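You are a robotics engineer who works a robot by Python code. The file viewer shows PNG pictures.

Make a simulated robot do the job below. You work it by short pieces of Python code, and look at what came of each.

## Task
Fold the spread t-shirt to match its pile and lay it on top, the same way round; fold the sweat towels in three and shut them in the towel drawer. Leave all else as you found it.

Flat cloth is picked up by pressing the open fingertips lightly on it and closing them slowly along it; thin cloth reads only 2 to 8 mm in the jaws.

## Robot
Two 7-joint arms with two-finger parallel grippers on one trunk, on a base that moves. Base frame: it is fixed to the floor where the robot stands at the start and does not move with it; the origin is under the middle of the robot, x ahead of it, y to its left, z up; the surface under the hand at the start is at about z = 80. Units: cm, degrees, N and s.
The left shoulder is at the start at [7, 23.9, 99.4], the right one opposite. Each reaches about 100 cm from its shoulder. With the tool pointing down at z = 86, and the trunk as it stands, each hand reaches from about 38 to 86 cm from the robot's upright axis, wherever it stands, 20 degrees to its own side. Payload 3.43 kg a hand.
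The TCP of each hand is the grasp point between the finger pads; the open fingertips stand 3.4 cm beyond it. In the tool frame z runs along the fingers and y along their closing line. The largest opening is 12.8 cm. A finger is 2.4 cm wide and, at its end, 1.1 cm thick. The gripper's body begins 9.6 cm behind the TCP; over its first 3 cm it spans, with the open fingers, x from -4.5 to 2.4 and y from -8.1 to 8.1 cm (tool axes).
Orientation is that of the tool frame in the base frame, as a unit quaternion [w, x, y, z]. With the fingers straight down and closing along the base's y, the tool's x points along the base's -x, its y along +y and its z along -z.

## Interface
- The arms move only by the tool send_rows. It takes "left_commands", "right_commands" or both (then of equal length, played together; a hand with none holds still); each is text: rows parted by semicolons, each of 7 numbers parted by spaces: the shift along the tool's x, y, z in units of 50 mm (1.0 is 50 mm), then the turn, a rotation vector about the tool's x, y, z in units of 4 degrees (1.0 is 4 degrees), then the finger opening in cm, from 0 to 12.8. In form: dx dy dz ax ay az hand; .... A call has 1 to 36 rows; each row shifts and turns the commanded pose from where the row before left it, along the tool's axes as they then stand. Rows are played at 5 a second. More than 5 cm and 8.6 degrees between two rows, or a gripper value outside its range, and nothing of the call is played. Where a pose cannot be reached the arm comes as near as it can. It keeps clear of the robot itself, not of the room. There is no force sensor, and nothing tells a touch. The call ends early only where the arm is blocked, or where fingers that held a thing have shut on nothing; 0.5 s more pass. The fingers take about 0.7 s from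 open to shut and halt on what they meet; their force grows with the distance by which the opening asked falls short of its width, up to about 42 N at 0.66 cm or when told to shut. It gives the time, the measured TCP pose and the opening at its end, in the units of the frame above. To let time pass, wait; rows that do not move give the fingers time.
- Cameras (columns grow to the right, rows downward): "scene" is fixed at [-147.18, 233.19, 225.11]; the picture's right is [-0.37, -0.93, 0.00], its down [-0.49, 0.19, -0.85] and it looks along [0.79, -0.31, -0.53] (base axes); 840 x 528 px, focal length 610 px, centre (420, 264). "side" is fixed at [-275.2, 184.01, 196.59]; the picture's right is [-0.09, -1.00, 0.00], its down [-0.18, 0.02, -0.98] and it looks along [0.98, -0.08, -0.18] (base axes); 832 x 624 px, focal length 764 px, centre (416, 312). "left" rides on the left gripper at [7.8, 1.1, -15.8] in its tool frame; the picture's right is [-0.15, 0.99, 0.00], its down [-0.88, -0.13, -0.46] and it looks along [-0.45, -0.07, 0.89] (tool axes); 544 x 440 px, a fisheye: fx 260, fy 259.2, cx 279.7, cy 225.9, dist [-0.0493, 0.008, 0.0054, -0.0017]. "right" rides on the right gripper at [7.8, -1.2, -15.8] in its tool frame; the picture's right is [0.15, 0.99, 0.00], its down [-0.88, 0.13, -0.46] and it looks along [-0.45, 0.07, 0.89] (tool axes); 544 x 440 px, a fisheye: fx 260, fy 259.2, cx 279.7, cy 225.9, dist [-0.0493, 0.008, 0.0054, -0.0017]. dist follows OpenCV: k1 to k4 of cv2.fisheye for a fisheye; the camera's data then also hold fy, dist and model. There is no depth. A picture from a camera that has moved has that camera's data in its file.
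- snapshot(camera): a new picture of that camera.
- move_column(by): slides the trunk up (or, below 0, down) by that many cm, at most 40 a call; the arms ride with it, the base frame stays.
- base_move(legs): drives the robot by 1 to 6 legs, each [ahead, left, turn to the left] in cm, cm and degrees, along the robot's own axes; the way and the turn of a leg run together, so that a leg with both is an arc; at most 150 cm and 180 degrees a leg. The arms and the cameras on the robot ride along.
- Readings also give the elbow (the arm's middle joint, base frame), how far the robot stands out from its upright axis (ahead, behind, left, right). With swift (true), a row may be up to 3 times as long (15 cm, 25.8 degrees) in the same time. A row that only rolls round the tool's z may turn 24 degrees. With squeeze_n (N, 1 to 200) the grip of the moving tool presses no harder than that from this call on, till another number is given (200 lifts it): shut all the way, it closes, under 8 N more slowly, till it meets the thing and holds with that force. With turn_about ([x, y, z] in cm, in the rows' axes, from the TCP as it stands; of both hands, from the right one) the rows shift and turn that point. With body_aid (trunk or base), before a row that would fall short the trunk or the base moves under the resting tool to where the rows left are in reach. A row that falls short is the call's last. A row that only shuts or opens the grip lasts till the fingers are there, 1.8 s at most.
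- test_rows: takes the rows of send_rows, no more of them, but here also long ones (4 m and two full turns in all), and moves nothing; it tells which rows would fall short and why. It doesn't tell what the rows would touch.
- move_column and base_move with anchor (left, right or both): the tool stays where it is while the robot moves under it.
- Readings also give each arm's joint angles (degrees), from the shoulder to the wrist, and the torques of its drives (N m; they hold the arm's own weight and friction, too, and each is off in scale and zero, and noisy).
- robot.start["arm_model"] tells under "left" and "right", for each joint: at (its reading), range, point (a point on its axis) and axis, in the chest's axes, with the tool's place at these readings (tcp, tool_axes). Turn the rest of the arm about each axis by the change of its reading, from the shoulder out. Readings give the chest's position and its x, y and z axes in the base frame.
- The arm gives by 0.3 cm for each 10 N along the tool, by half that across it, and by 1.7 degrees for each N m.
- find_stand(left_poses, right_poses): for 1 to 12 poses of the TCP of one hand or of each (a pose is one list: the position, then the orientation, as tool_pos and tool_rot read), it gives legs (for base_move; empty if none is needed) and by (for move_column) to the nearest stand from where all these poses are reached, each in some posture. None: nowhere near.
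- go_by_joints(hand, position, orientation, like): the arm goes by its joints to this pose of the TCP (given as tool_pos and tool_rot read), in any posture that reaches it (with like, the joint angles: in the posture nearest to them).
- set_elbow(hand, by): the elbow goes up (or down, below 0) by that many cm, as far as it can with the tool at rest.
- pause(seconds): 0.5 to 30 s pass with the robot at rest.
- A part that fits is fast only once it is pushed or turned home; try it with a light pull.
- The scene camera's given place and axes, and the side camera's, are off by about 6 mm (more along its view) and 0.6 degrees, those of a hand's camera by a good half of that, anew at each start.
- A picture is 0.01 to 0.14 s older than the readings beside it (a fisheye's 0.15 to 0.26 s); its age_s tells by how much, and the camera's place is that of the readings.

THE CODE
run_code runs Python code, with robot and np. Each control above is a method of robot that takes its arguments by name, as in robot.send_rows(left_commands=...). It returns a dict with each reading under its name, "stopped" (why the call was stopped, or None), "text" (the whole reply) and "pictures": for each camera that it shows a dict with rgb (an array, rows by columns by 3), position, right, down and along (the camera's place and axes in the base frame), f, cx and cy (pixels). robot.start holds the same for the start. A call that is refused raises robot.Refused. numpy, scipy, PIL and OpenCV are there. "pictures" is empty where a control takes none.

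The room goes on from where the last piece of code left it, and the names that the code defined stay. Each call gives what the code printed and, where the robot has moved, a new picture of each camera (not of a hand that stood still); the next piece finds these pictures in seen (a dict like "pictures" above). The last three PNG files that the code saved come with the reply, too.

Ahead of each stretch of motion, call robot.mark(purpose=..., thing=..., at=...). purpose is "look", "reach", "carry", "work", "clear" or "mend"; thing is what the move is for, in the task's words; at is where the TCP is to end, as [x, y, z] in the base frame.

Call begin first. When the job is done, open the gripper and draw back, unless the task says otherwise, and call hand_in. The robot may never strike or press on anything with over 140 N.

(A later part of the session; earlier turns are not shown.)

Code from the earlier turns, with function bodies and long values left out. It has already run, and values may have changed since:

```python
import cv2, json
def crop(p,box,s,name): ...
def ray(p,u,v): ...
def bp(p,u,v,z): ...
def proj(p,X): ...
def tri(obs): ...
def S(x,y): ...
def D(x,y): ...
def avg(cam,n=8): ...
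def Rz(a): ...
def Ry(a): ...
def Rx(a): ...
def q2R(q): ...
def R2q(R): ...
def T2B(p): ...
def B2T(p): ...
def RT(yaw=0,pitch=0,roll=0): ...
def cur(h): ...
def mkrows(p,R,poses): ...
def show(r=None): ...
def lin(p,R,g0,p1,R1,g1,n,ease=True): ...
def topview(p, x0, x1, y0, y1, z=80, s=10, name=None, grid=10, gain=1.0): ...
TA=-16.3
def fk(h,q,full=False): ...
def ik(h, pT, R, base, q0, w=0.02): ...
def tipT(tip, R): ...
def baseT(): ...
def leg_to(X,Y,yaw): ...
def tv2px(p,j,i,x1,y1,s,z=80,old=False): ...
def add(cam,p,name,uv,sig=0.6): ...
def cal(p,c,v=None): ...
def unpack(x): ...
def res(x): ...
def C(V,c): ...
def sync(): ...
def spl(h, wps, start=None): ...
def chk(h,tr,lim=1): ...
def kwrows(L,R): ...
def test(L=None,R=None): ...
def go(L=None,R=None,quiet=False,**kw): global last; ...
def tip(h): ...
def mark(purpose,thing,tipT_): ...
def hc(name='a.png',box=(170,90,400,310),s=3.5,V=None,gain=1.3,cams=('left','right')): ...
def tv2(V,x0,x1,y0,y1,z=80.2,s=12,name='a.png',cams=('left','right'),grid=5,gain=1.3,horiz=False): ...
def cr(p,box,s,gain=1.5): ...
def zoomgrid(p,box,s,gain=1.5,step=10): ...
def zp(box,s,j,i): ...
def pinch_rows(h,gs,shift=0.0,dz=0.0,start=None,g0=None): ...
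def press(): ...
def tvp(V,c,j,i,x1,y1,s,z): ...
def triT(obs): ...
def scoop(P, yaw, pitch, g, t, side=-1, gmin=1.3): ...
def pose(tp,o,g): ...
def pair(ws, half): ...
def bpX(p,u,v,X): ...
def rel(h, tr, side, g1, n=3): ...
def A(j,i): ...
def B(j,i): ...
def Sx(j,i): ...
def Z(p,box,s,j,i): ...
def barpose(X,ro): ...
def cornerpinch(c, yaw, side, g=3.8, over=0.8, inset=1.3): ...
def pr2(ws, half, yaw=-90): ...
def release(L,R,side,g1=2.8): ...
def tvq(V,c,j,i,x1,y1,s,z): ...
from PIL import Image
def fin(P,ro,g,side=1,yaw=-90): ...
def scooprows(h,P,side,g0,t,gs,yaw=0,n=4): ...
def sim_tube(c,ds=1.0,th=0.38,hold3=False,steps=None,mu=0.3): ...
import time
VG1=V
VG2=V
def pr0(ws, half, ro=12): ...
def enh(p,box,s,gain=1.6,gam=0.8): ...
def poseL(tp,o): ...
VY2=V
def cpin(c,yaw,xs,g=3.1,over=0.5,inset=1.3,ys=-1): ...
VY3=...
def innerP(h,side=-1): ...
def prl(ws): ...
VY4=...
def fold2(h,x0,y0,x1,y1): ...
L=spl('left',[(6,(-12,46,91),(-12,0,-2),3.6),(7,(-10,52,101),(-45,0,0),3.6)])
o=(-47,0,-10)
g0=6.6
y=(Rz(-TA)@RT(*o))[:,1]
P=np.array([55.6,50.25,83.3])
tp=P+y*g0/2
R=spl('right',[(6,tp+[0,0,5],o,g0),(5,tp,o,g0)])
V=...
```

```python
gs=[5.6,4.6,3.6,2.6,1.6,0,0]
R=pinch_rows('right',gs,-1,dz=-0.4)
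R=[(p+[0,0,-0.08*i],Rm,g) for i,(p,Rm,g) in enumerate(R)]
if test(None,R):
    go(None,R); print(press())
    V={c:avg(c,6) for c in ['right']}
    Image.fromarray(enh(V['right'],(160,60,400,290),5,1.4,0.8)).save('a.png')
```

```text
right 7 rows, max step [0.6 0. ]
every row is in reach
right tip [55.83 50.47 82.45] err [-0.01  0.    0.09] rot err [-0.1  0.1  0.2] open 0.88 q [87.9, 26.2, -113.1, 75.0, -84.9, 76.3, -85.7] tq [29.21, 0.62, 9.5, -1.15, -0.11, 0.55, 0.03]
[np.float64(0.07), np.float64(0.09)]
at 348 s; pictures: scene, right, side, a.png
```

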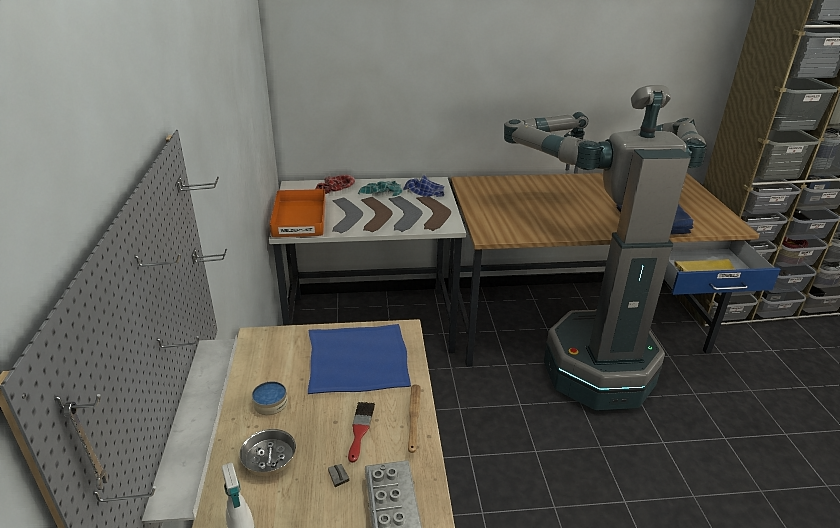

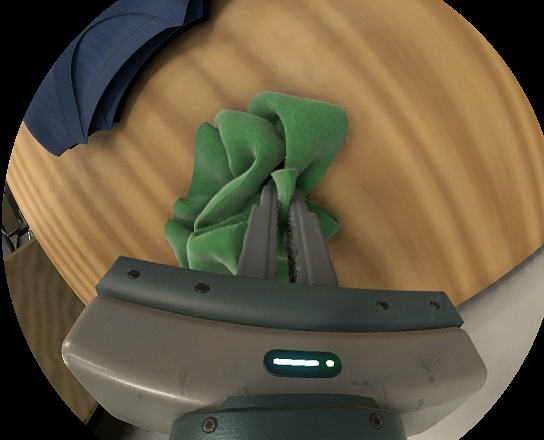

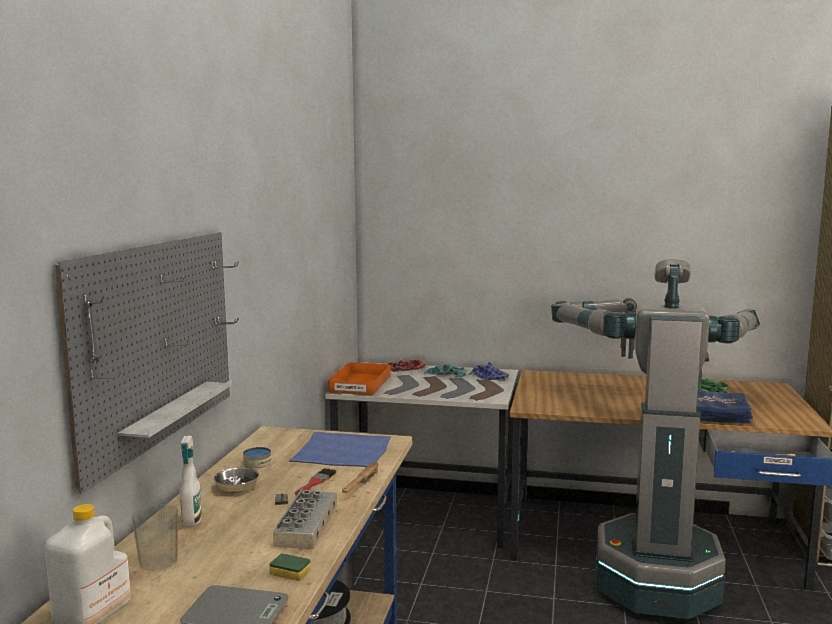

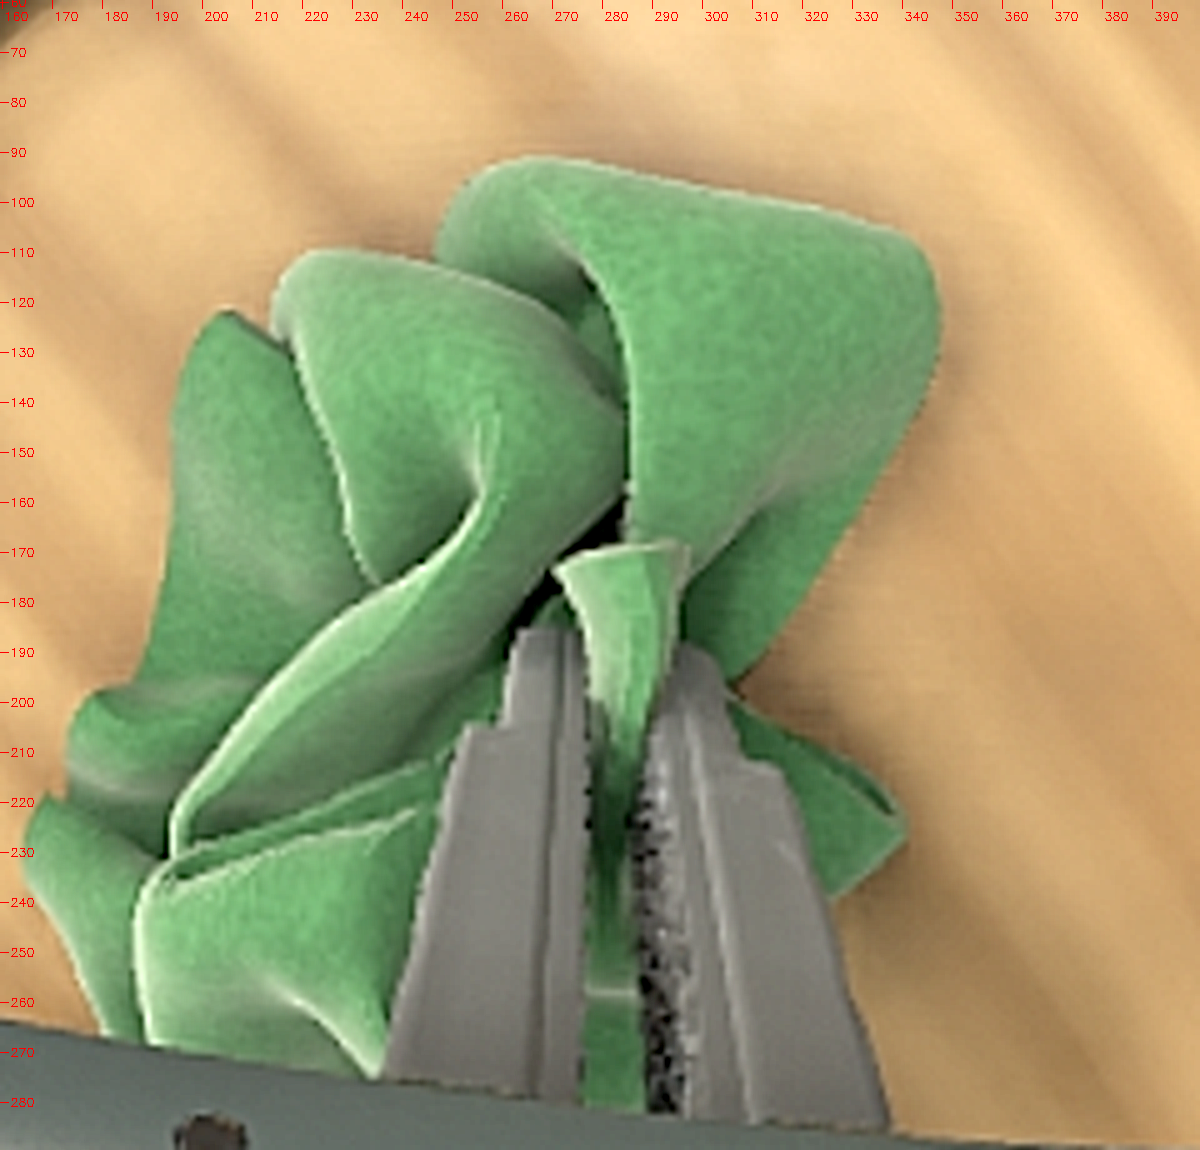

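```python
R=spl('right',[(8,(56,53,100),(-45,8,2),0),(12,(53,68,137),(-30,28,12),0)])
L=spl('left',[(8,(34,93,104),(-46,15,0),3.6),(12,(35,95,112),(-52,62,0),3.6)])
if test(L,R):
    mark('carry','green sweat towel',(53,68,137)); go(L,R)
    robot.pause(seconds=1.0)
    V={c:avg(c,8) for c in ['left','right','scene','side']}; VG5=V
    hc('a.png',box=(90,0,470,330),s=2.4,V=V,gain=1.3)
    Image.fromarray(np.hstack([cr(V['scene'],(560,50,710,220),5,1.4),cr(V['side'],(590,240,740,410),5,1.4)])).save('b.png')
```

```text
left 20 rows, max step [0.9 4.9]
right 20 rows, max step [4.1 2.9]
left hand would fall short: row 11, 12, 13, 14, 15, 18 (row 11: joint 4 at its end (1 is at the shoulder); short by 0.8 cm and 4.0 degrees; the last pose is in reach with the trunk moved by -15.0 cm; with body_aid the robot looks for a place from which the rows are in reach)
at 348 s; pictures: scene, side
```

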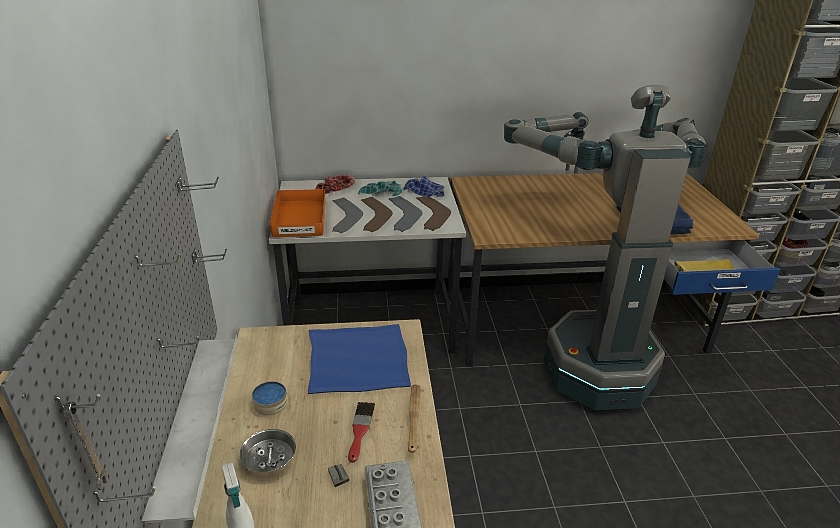

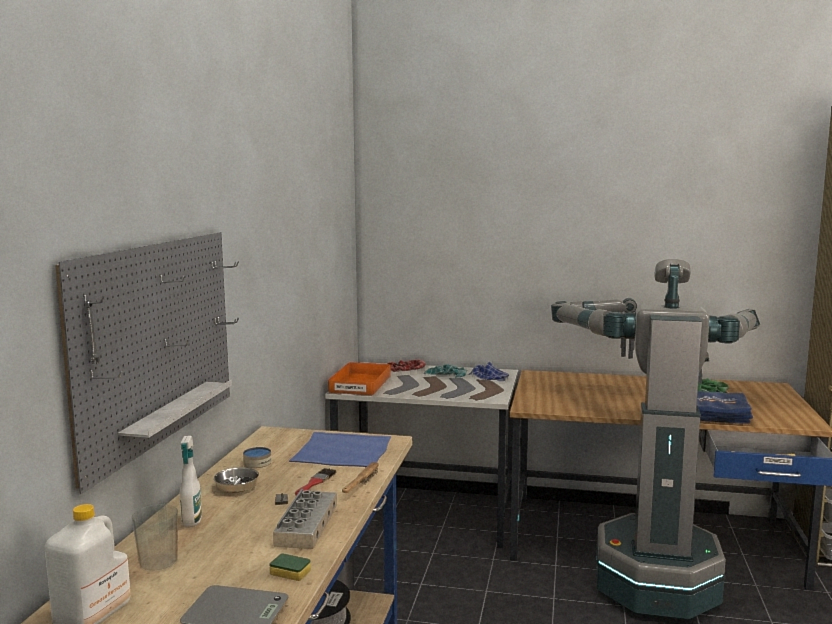

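```python
L=spl('left',[(8,(41,93,104),(-58,18,0),3.6),(12,(47,93,113),(-76,60,0),3.6)])
if test(L,R):
    mark('carry','green sweat towel',(53,68,137)); go(L,R)
    time.sleep(1.0)
    V={c:avg(c,8) for c in ['left','right','scene','side']}; VG5=V
    hc('a.png',box=(90,0,470,330),s=2.4,V=V,gain=1.3)
    Image.fromarray(np.hstack([cr(V['scene'],(560,50,710,220),5,1.4),cr(V['side'],(590,240,740,410),5,1.4)])).save('b.png')
```

```text
left 20 rows, max step [1.1 4.7]
right 20 rows, max step [4.1 2.9]
every row is in reach
left tip [ 46.82  92.99 113.02] err [-0.18 -0.    0.01] rot err [-0.2  0.  -0.1] open 3.73 q [66.8, 67.7, -58.2, 113.8, 121.7, -52.7, -41.1] tq [18.79, 5.72, 9.29, 1.49, 0.33, 0.81, -0.08]
right tip [ 52.84  68.13 137.03] err [-0.16  0.13  0.03] rot err [-0.1  0.1  0. ] open 0.77 q [131.9, 19.1, -93.4, 90.8, -79.9, 92.7, -82.8] tq [22.59, 1.15, 9.18, -5.12, -0.82, -0.07, 0.07]
at 357 s; pictures: scene, right, left, side, a.png, b.png
```

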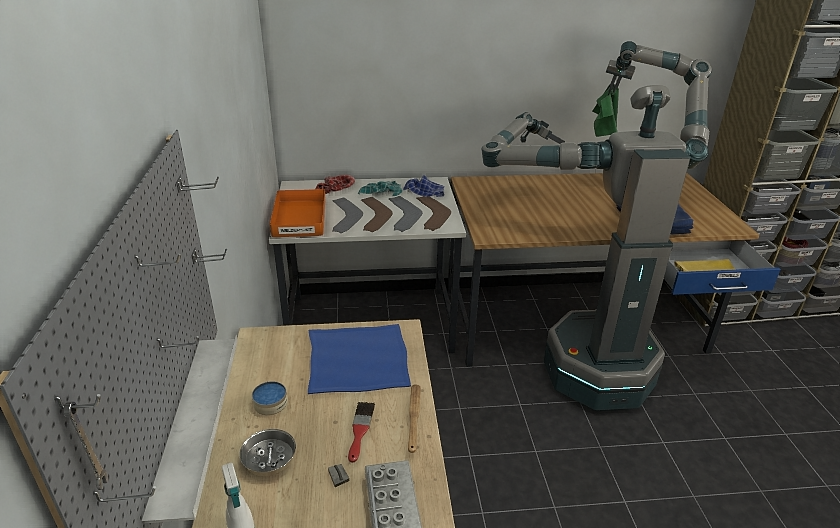

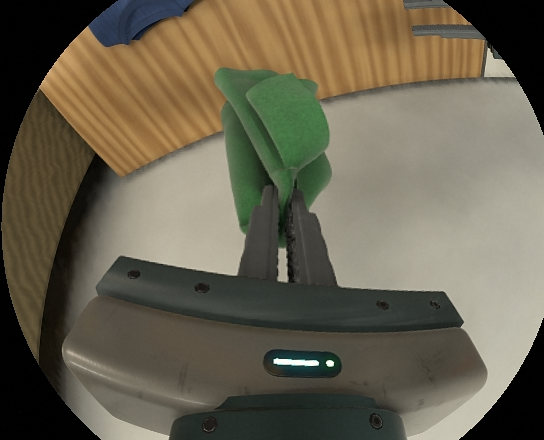

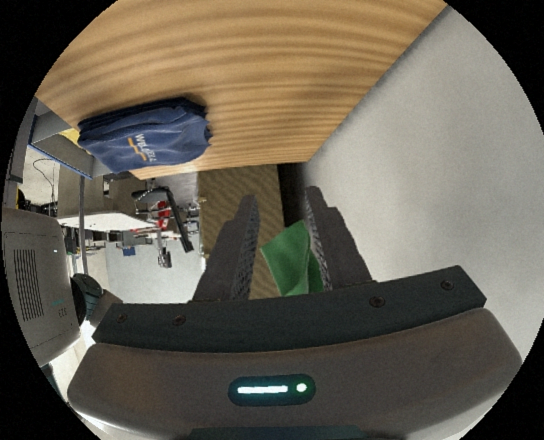

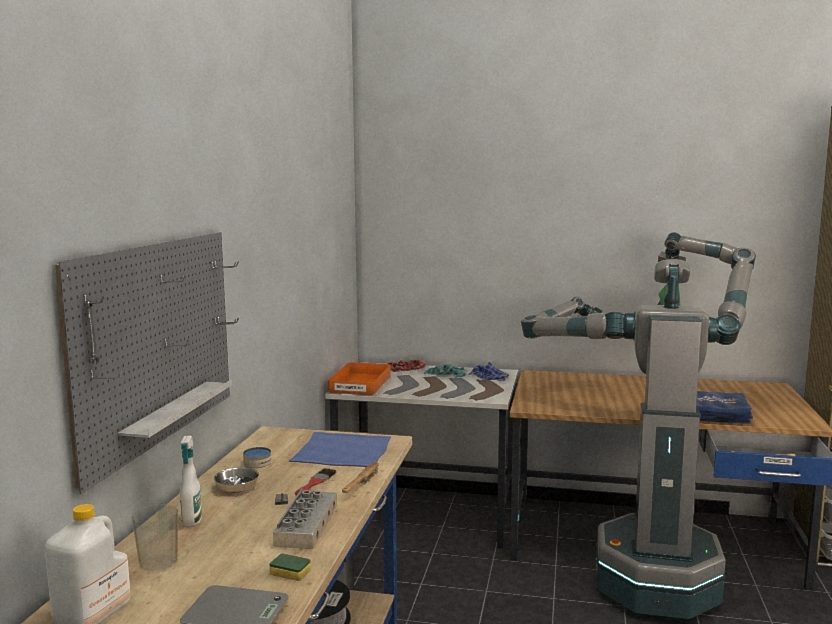

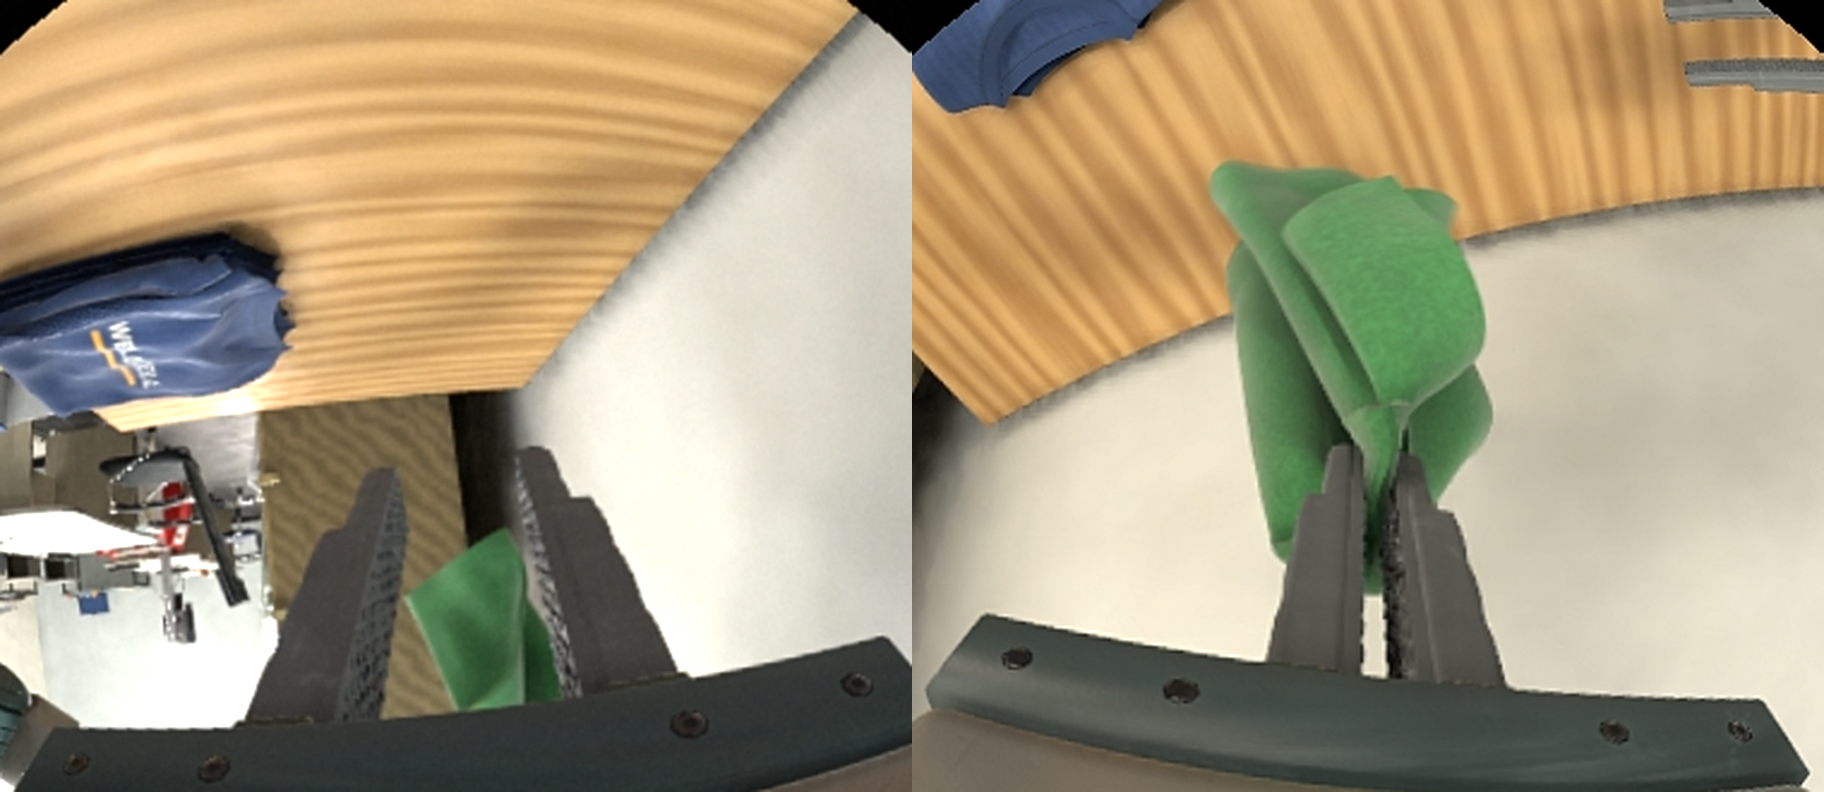

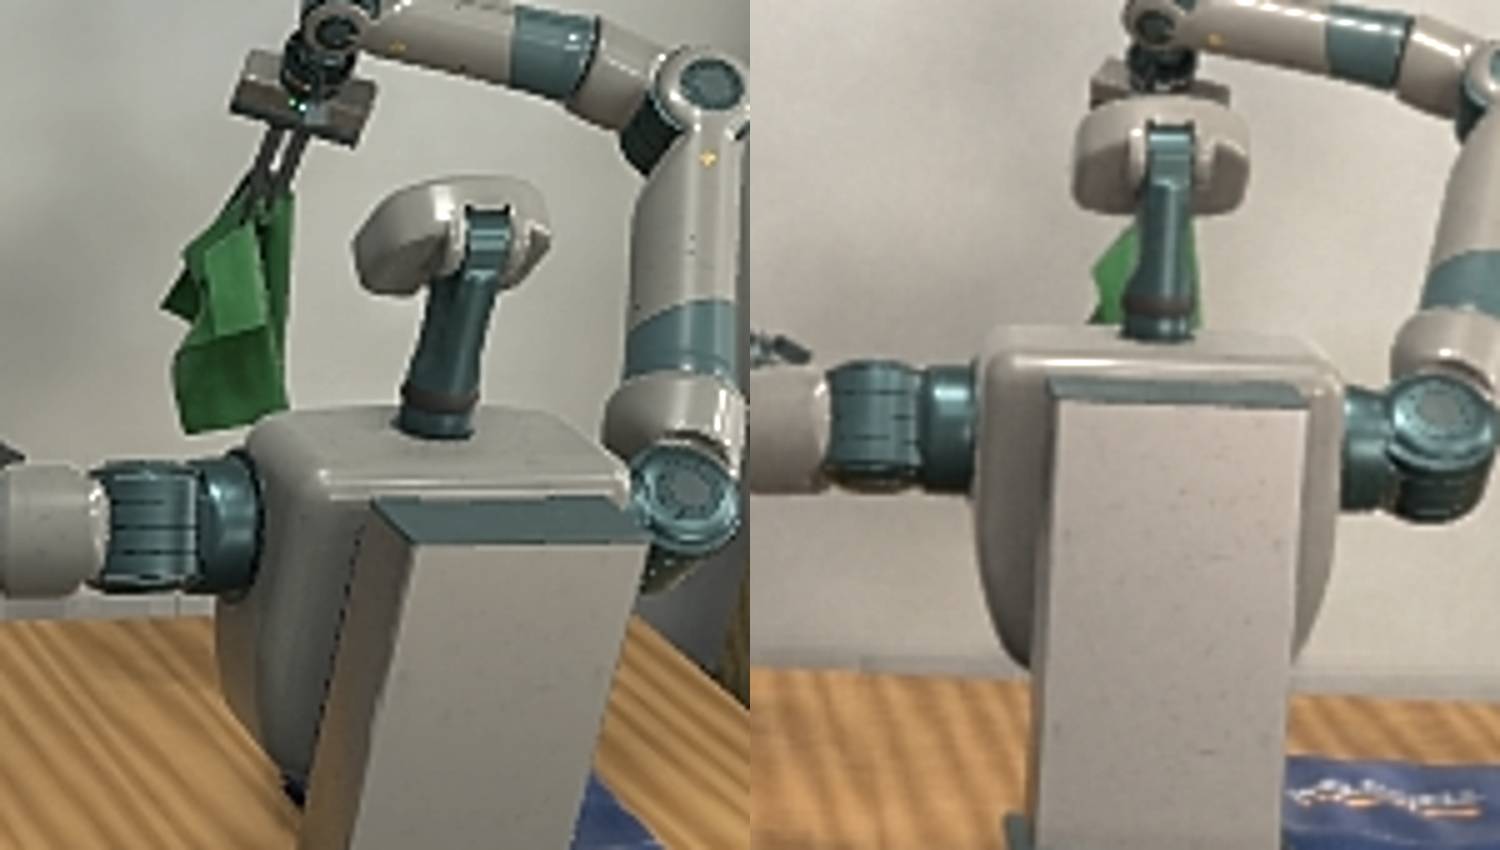

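```python
V={c:avg(c,24) for c in ['left','right','scene']}; VG5.update(V)
Image.fromarray(np.hstack([enh(V['scene'],(580,70,630,145),13,1.8,0.8),enh(V['left'],(250,205,335,302),975/97,1.5,0.8)[:975]])).save('a.png')
Image.fromarray(enh(V['right'],(200,55,350,255),6,1.4,0.8)).save('b.png')
ps=C(V,'scene');pl=C(V,'left')
print(triT([(ps,597,136.3),(pl,300,220)]),triT([(ps,617,131),(pl,262,248)]),triT([(ps,597,136.3),(pl,262,248)]))
```

```text
(array([ 54.1,  70.8, 112.7]), array([0.3, 0.3])) (array([ 48.2,  62.8, 117.1]), array([0.16, 0.16])) (array([ 46.8,  74. , 116. ]), array([0.8, 0.8]))
at 357 s; pictures: a.png, b.png
```

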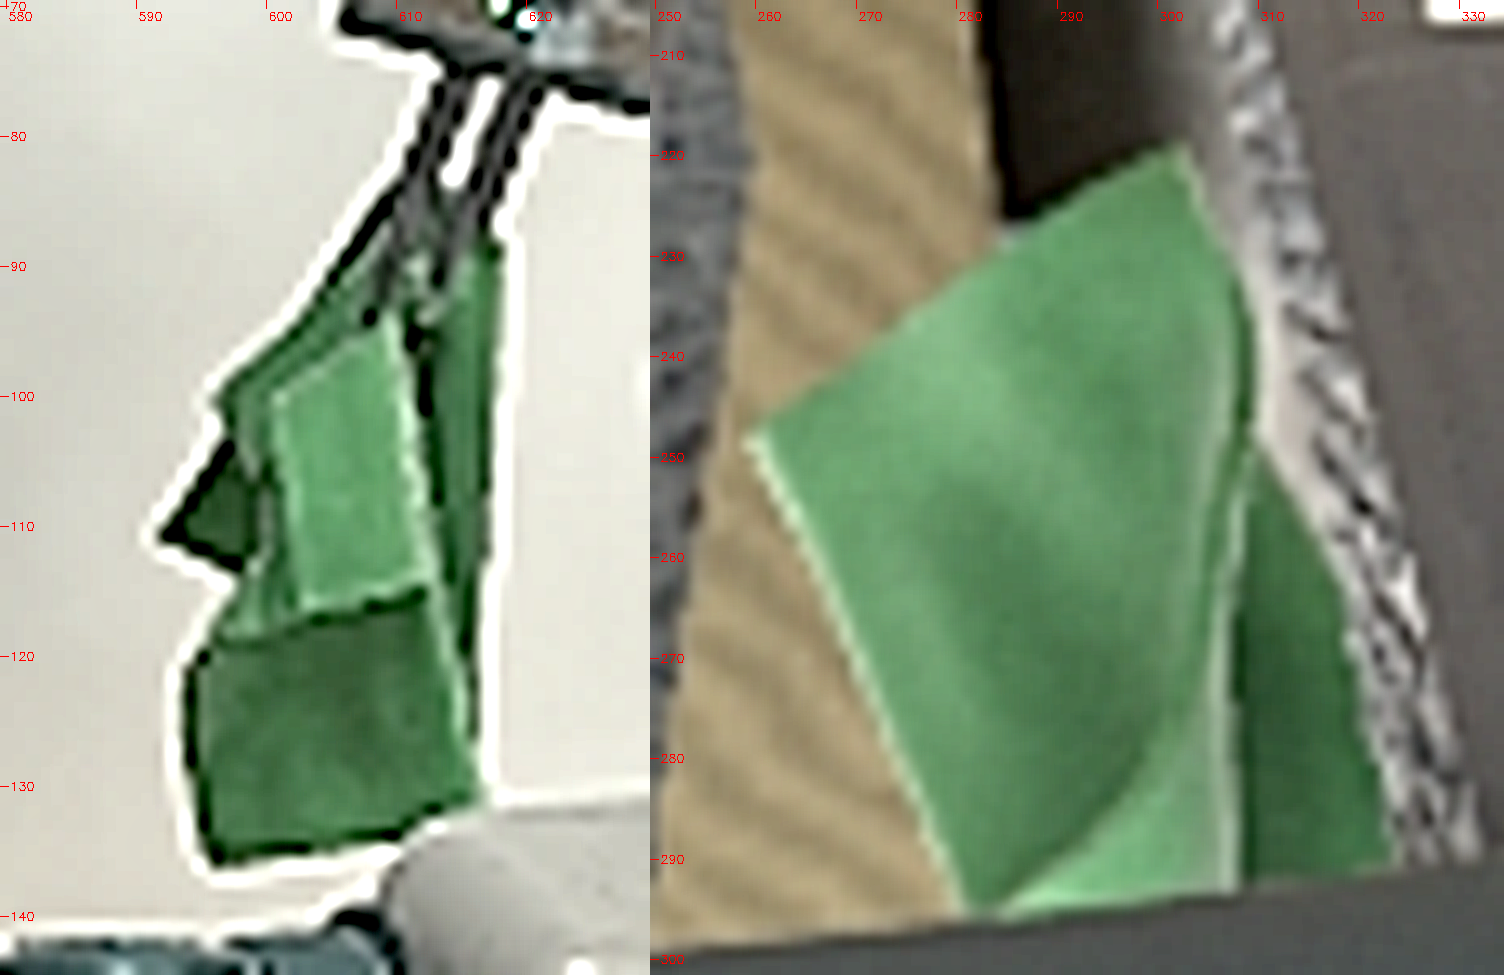

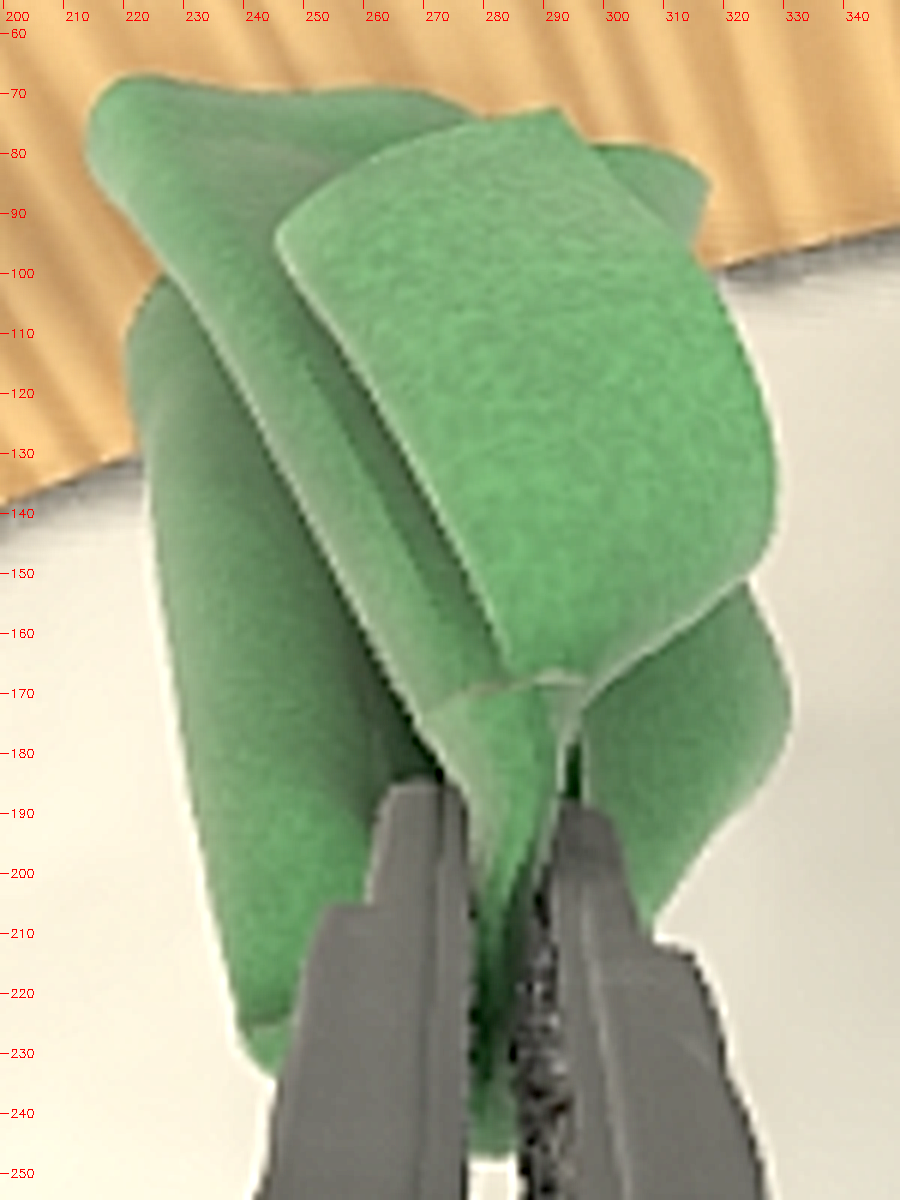

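```python
R=spl('right',[(11,(52,76,111),(-22,22,10),0)])
if test(None,R):
    mark('carry','green sweat towel',(52,76,111)); go(None,R)
    time.sleep(1.0)
    V={c:avg(c,16) for c in ['left','right','scene','side']}; VG6=V
    Image.fromarray(enh(V['left'],(200,30,380,260),5,1.4,0.8)).save('a.png')
    Image.fromarray(np.hstack([enh(V['scene'],(565,120,635,210),11,1.8,0.8),enh(V['right'],(200,55,350,253),5,1.4,0.8)])).save('b.png')
```

```text
right 11 rows, max step [3.2 1.1]
every row is in reach
right tip [ 51.89  75.9  111.03] err [-0.11 -0.09  0.03] rot err [-0.2  0.  -0. ] open 0.76 q [113.0, 13.8, -101.9, 105.1, -94.5, 77.2, -68.3] tq [26.19, 2.17, 10.86, -2.85, -0.73, 0.22, -0.05]
at 362 s; pictures: scene, right, side, a.png, b.png
```

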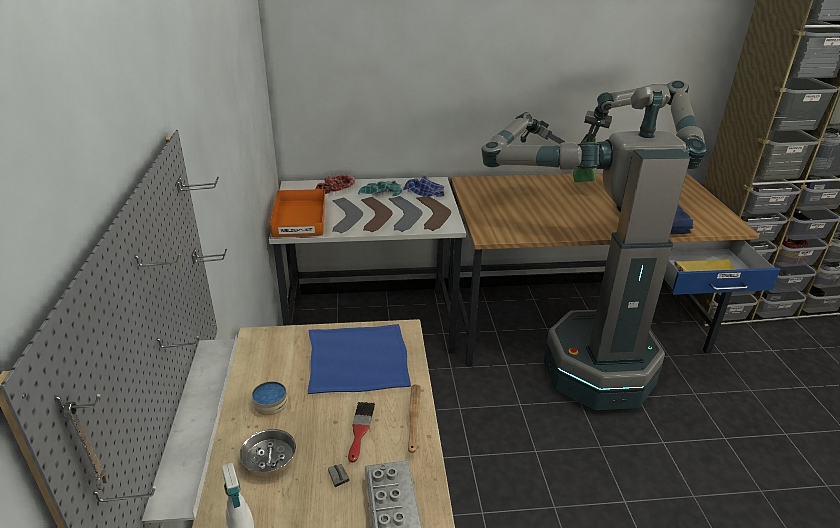

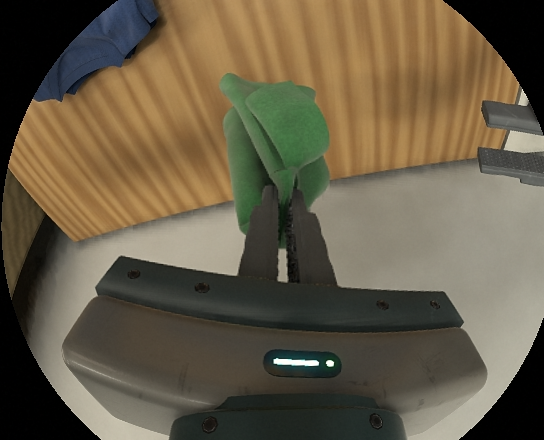

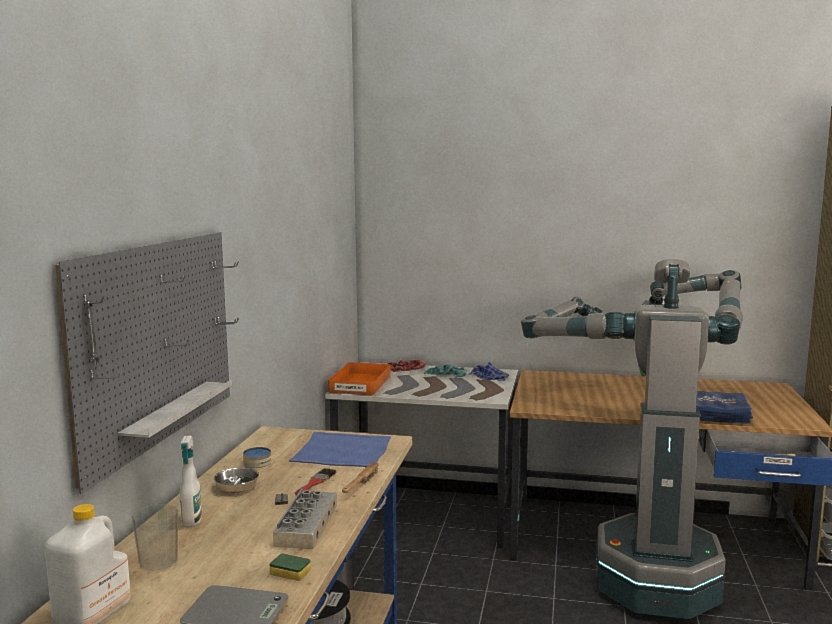

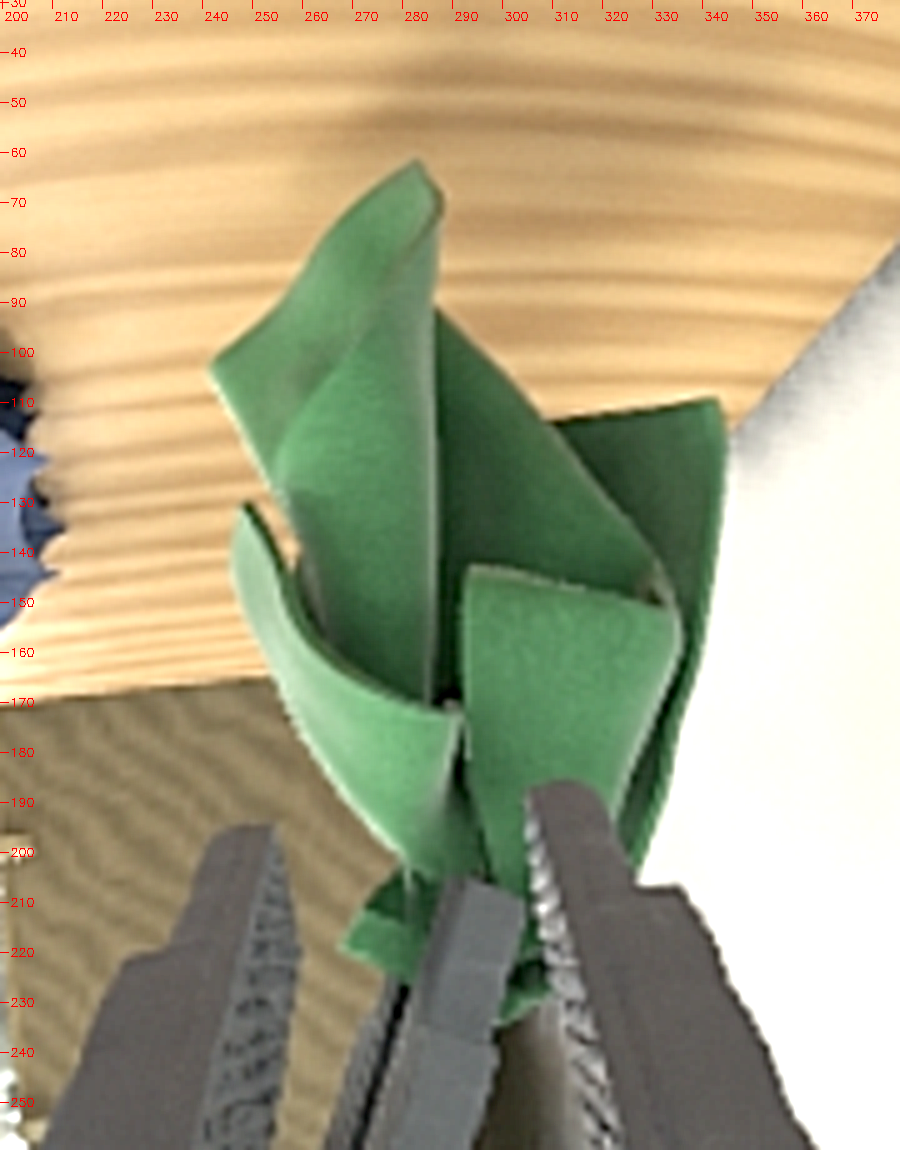

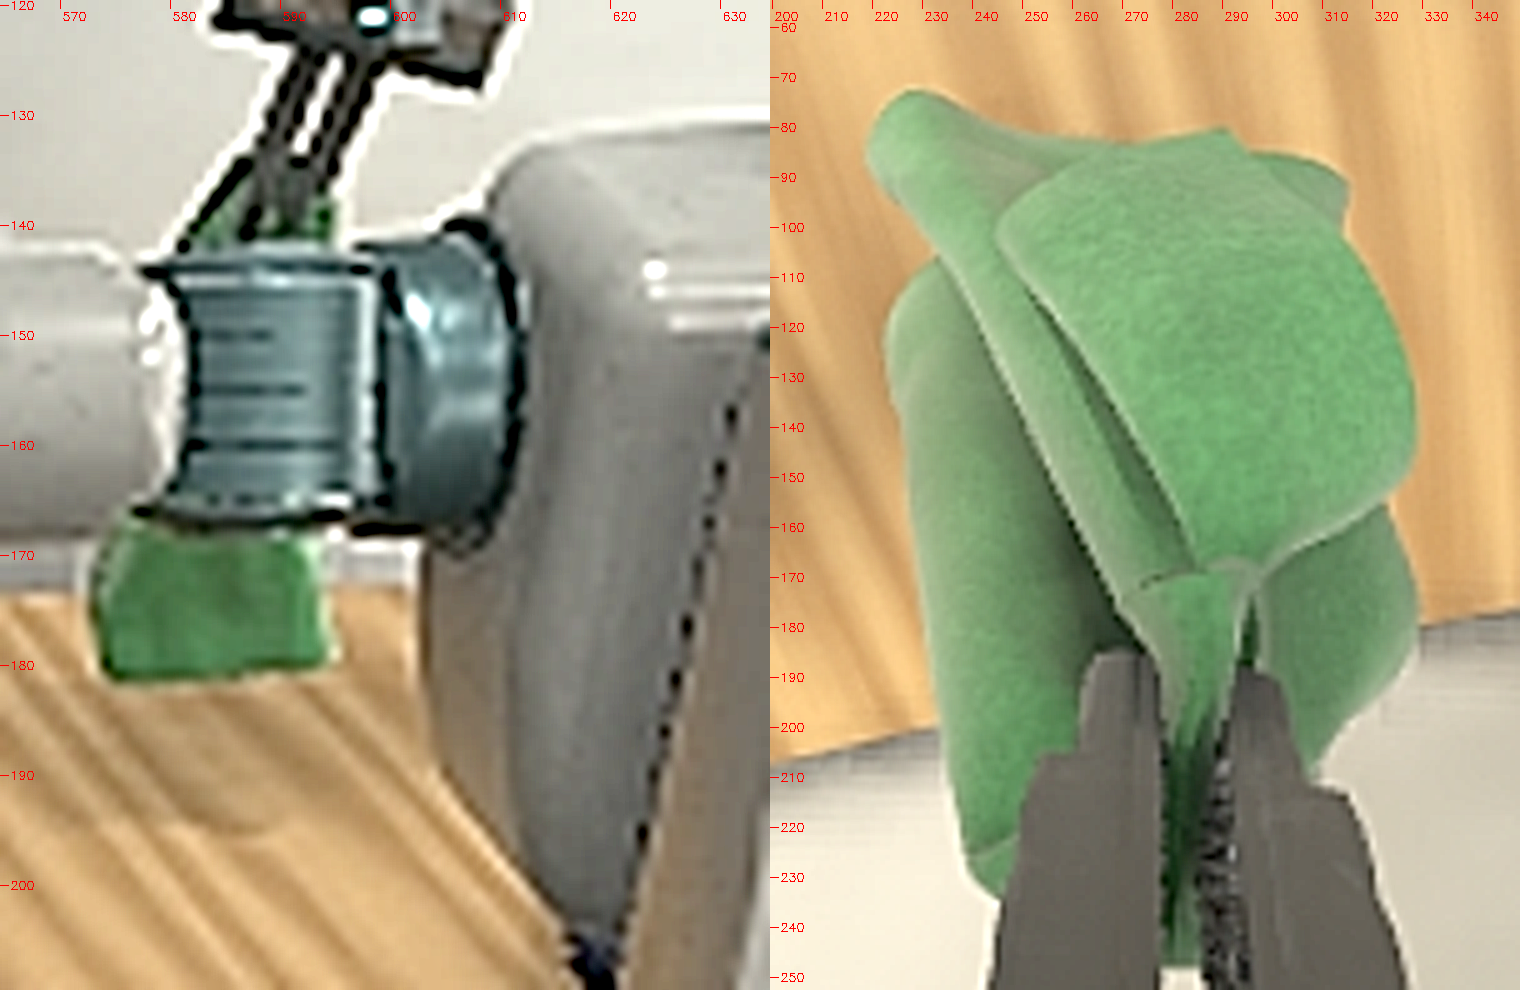

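```python
V['left']=avg('left',40); VG6['left']=V['left']
def enh2(p,box,s,gain=1.4,gam=0.8,rot=False,sharp=0.5):
    im=Image.fromarray(p['rgb']).crop(box); im=np.array(im.resize((int(im.width*s),int(im.height*s)),Image.BICUBIC)).astype(float)
    bl=cv2.GaussianBlur(im,(0,0),s*1.2); im=im+sharp*(im-bl)
    im=np.clip(255*(np.clip(im,0,255)*gain/255)**gam,0,255).astype(np.uint8)
    if rot: im=im[::-1,::-1]
    im=im.copy(); H,W=im.shape[:2]
    for u in range(int(np.ceil(box[0]/10)*10),box[2],10):
        j=int((u+0.5-box[0])*s); j=W-j if rot else j; cv2.line(im,(j,0),(j,8),(255,0,0),1); cv2.putText(im,str(u),(j+2,20),0,0.4,(255,0,0),1)
    for v in range(int(np.ceil(box[1]/10)*10),box[3],10):
        i=int((v+0.5-box[1])*s); i=H-i if rot else i; cv2.line(im,(0,i),(8,i),(255,0,0),1); cv2.putText(im,str(v),(10,i+4),0,0.4,(255,0,0),1)
    return im
Image.fromarray(enh2(V['left'],(230,50,360,240),8,1.9,1.0,True)).save('a.png')
ps=C(V,'scene');pl=C(V,'left');pr_=C(V,'right')
print('low',triT([(ps,574,181.5),(pl,283,62)]),triT([(pr_,314,92),(pl,283,62)]))
print('P2',triT([(pr_,291,80),(pl,291,171)]),'fold2',triT([(pr_,245,100),(pl,249,130)]))
print('fold low',triT([(pr_,224,74),(pl,242,103)]))
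print('P1?',triT([(pr_,330,180),(pl,332,151)]),triT([(pr_,323,156),(pl,293,143)]))
print(B2T(pl['position']))
```

```text
low (array([53.2, 79.6, 87. ]), array([0.37, 0.37])) (array([52. , 83.1, 90.5]), array([0.13, 0.13]))
P2 (array([ 48. ,  79.4, 105.7]), array([3.84, 3.84])) fold2 (array([47.5, 74. , 97.9]), array([0.41, 0.41]))
fold low (array([46.3, 71.4, 90.6]), array([0.29, 0.29]))
P1? (array([ 57.1,  81.4, 104.7]), array([0.31, 0.31])) (array([ 52.8,  80.8, 103.8]), array([0.8, 0.8]))
[ 43.36462941 112.47348963 115.93360268]
at 362 s; pictures: a.png
```

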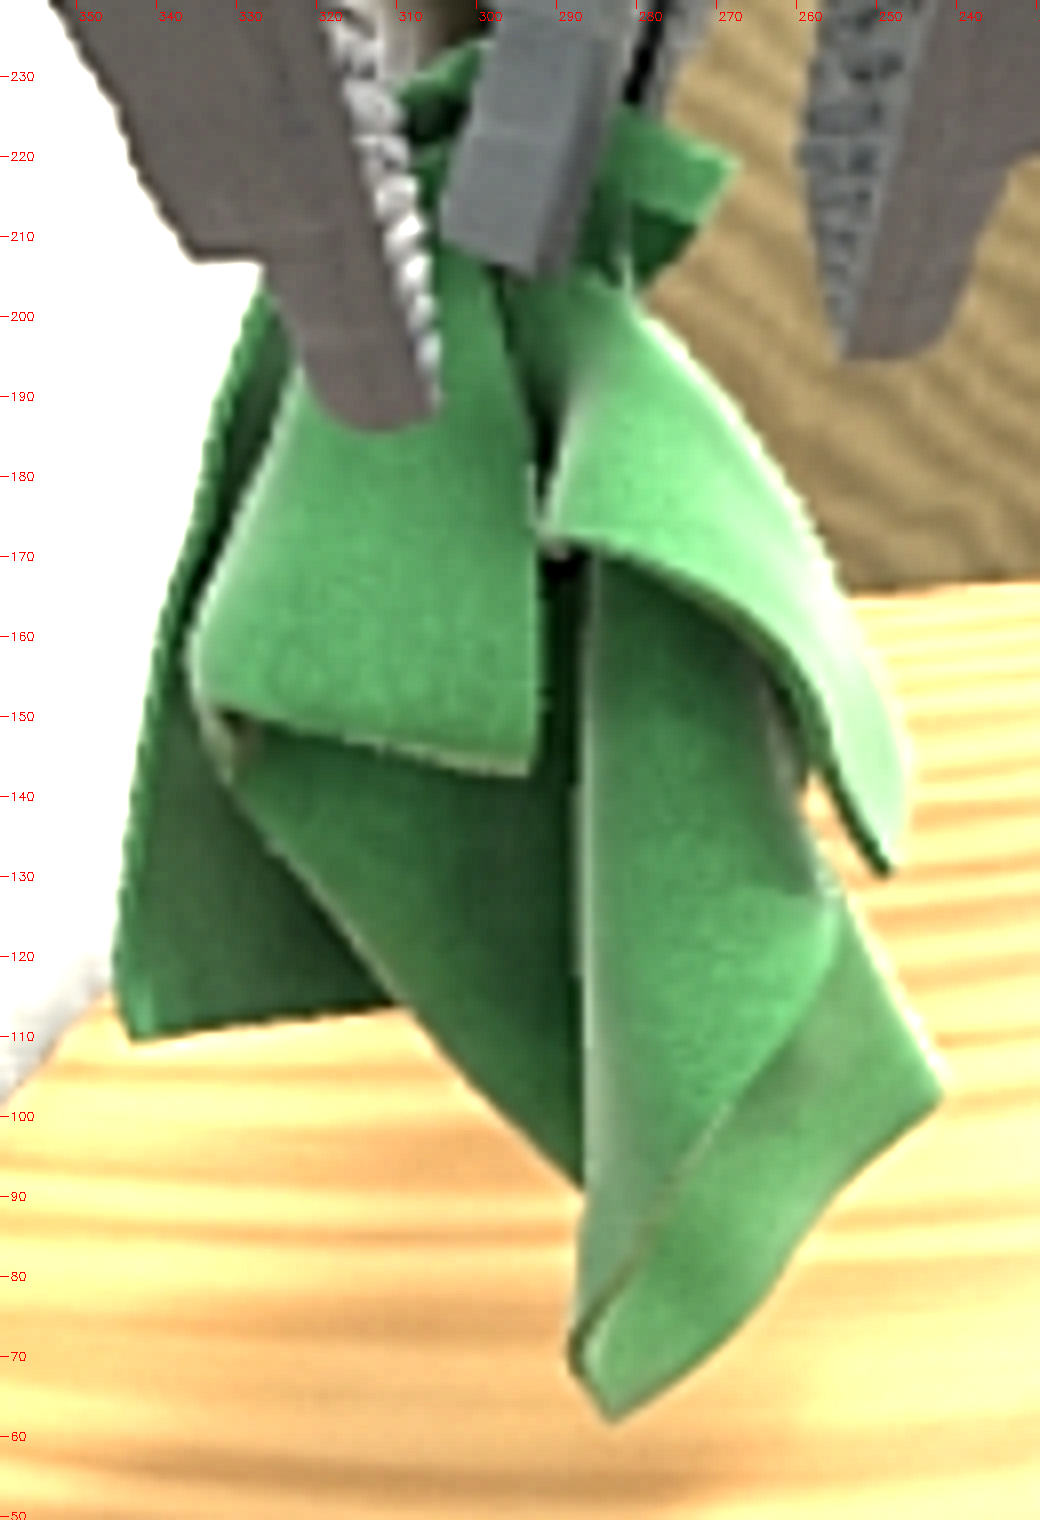

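```python
def moved(p,tip0,tip1,dyaw):
    # camera of an earlier picture, carried along with the hanging cloth
    q=dict(p); Rm=Rz(dyaw); q['position']=T2B(tip1)+Rm@(np.array(p['position'])-T2B(tip0))
    for k in('right','down','along'): q[k]=Rm@np.array(p[k])
    return q
t5=np.array([52.84,68.13,137.03]);t6=tip('right')
print('P1',triT([(moved(C(VG5,'scene'),t5,t6,8),591.5,111),(pl,293,143)]))
print('P2',triT([(pr_,291,80),(pl,249,130)]),triT([(pr_,328,145),(pl,291,171)]))
R=spl('right',[(10,(52,76,112),(-62,22,10),0)])
if test(None,R):
    mark('work','green sweat towel',(52,76,112)); go(None,R)
    time.sleep(1.0)
    V={c:avg(c,20) for c in ['left','right','scene']}; VG7=V; t7=tip('right')
    Image.fromarray(enh2(V['left'],(225,50,365,240),7,1.7,1.0,True)).save('a.png')
    Image.fromarray(np.hstack([enh(V['scene'],(555,115,625,205),11,1.8,0.8),enh(V['right'],(200,55,350,253),5,1.4,0.8)])).save('b.png')
```

```text
P1 (array([ 51.1,  83.7, 102.5]), array([1.89, 1.89]))
P2 (array([ 46.3,  79.2, 100.1]), array([0.35, 0.35])) (array([ 50.8,  80.9, 107. ]), array([0.53, 0.53]))
right 10 rows, max step [0.2 5.2]
every row is in reach
right tip [ 51.89  75.97 112.09] err [-0.11 -0.03  0.09] rot err [-0.  -0.1  0.2] open 0.75 q [115.2, 3.6, -104.4, 92.7, -85.9, 89.5, -35.4] tq [26.38, 4.0, 9.78, -4.07, -0.47, 0.62, 0.33]
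at 366 s; pictures: scene, right, side, a.png, b.png
```

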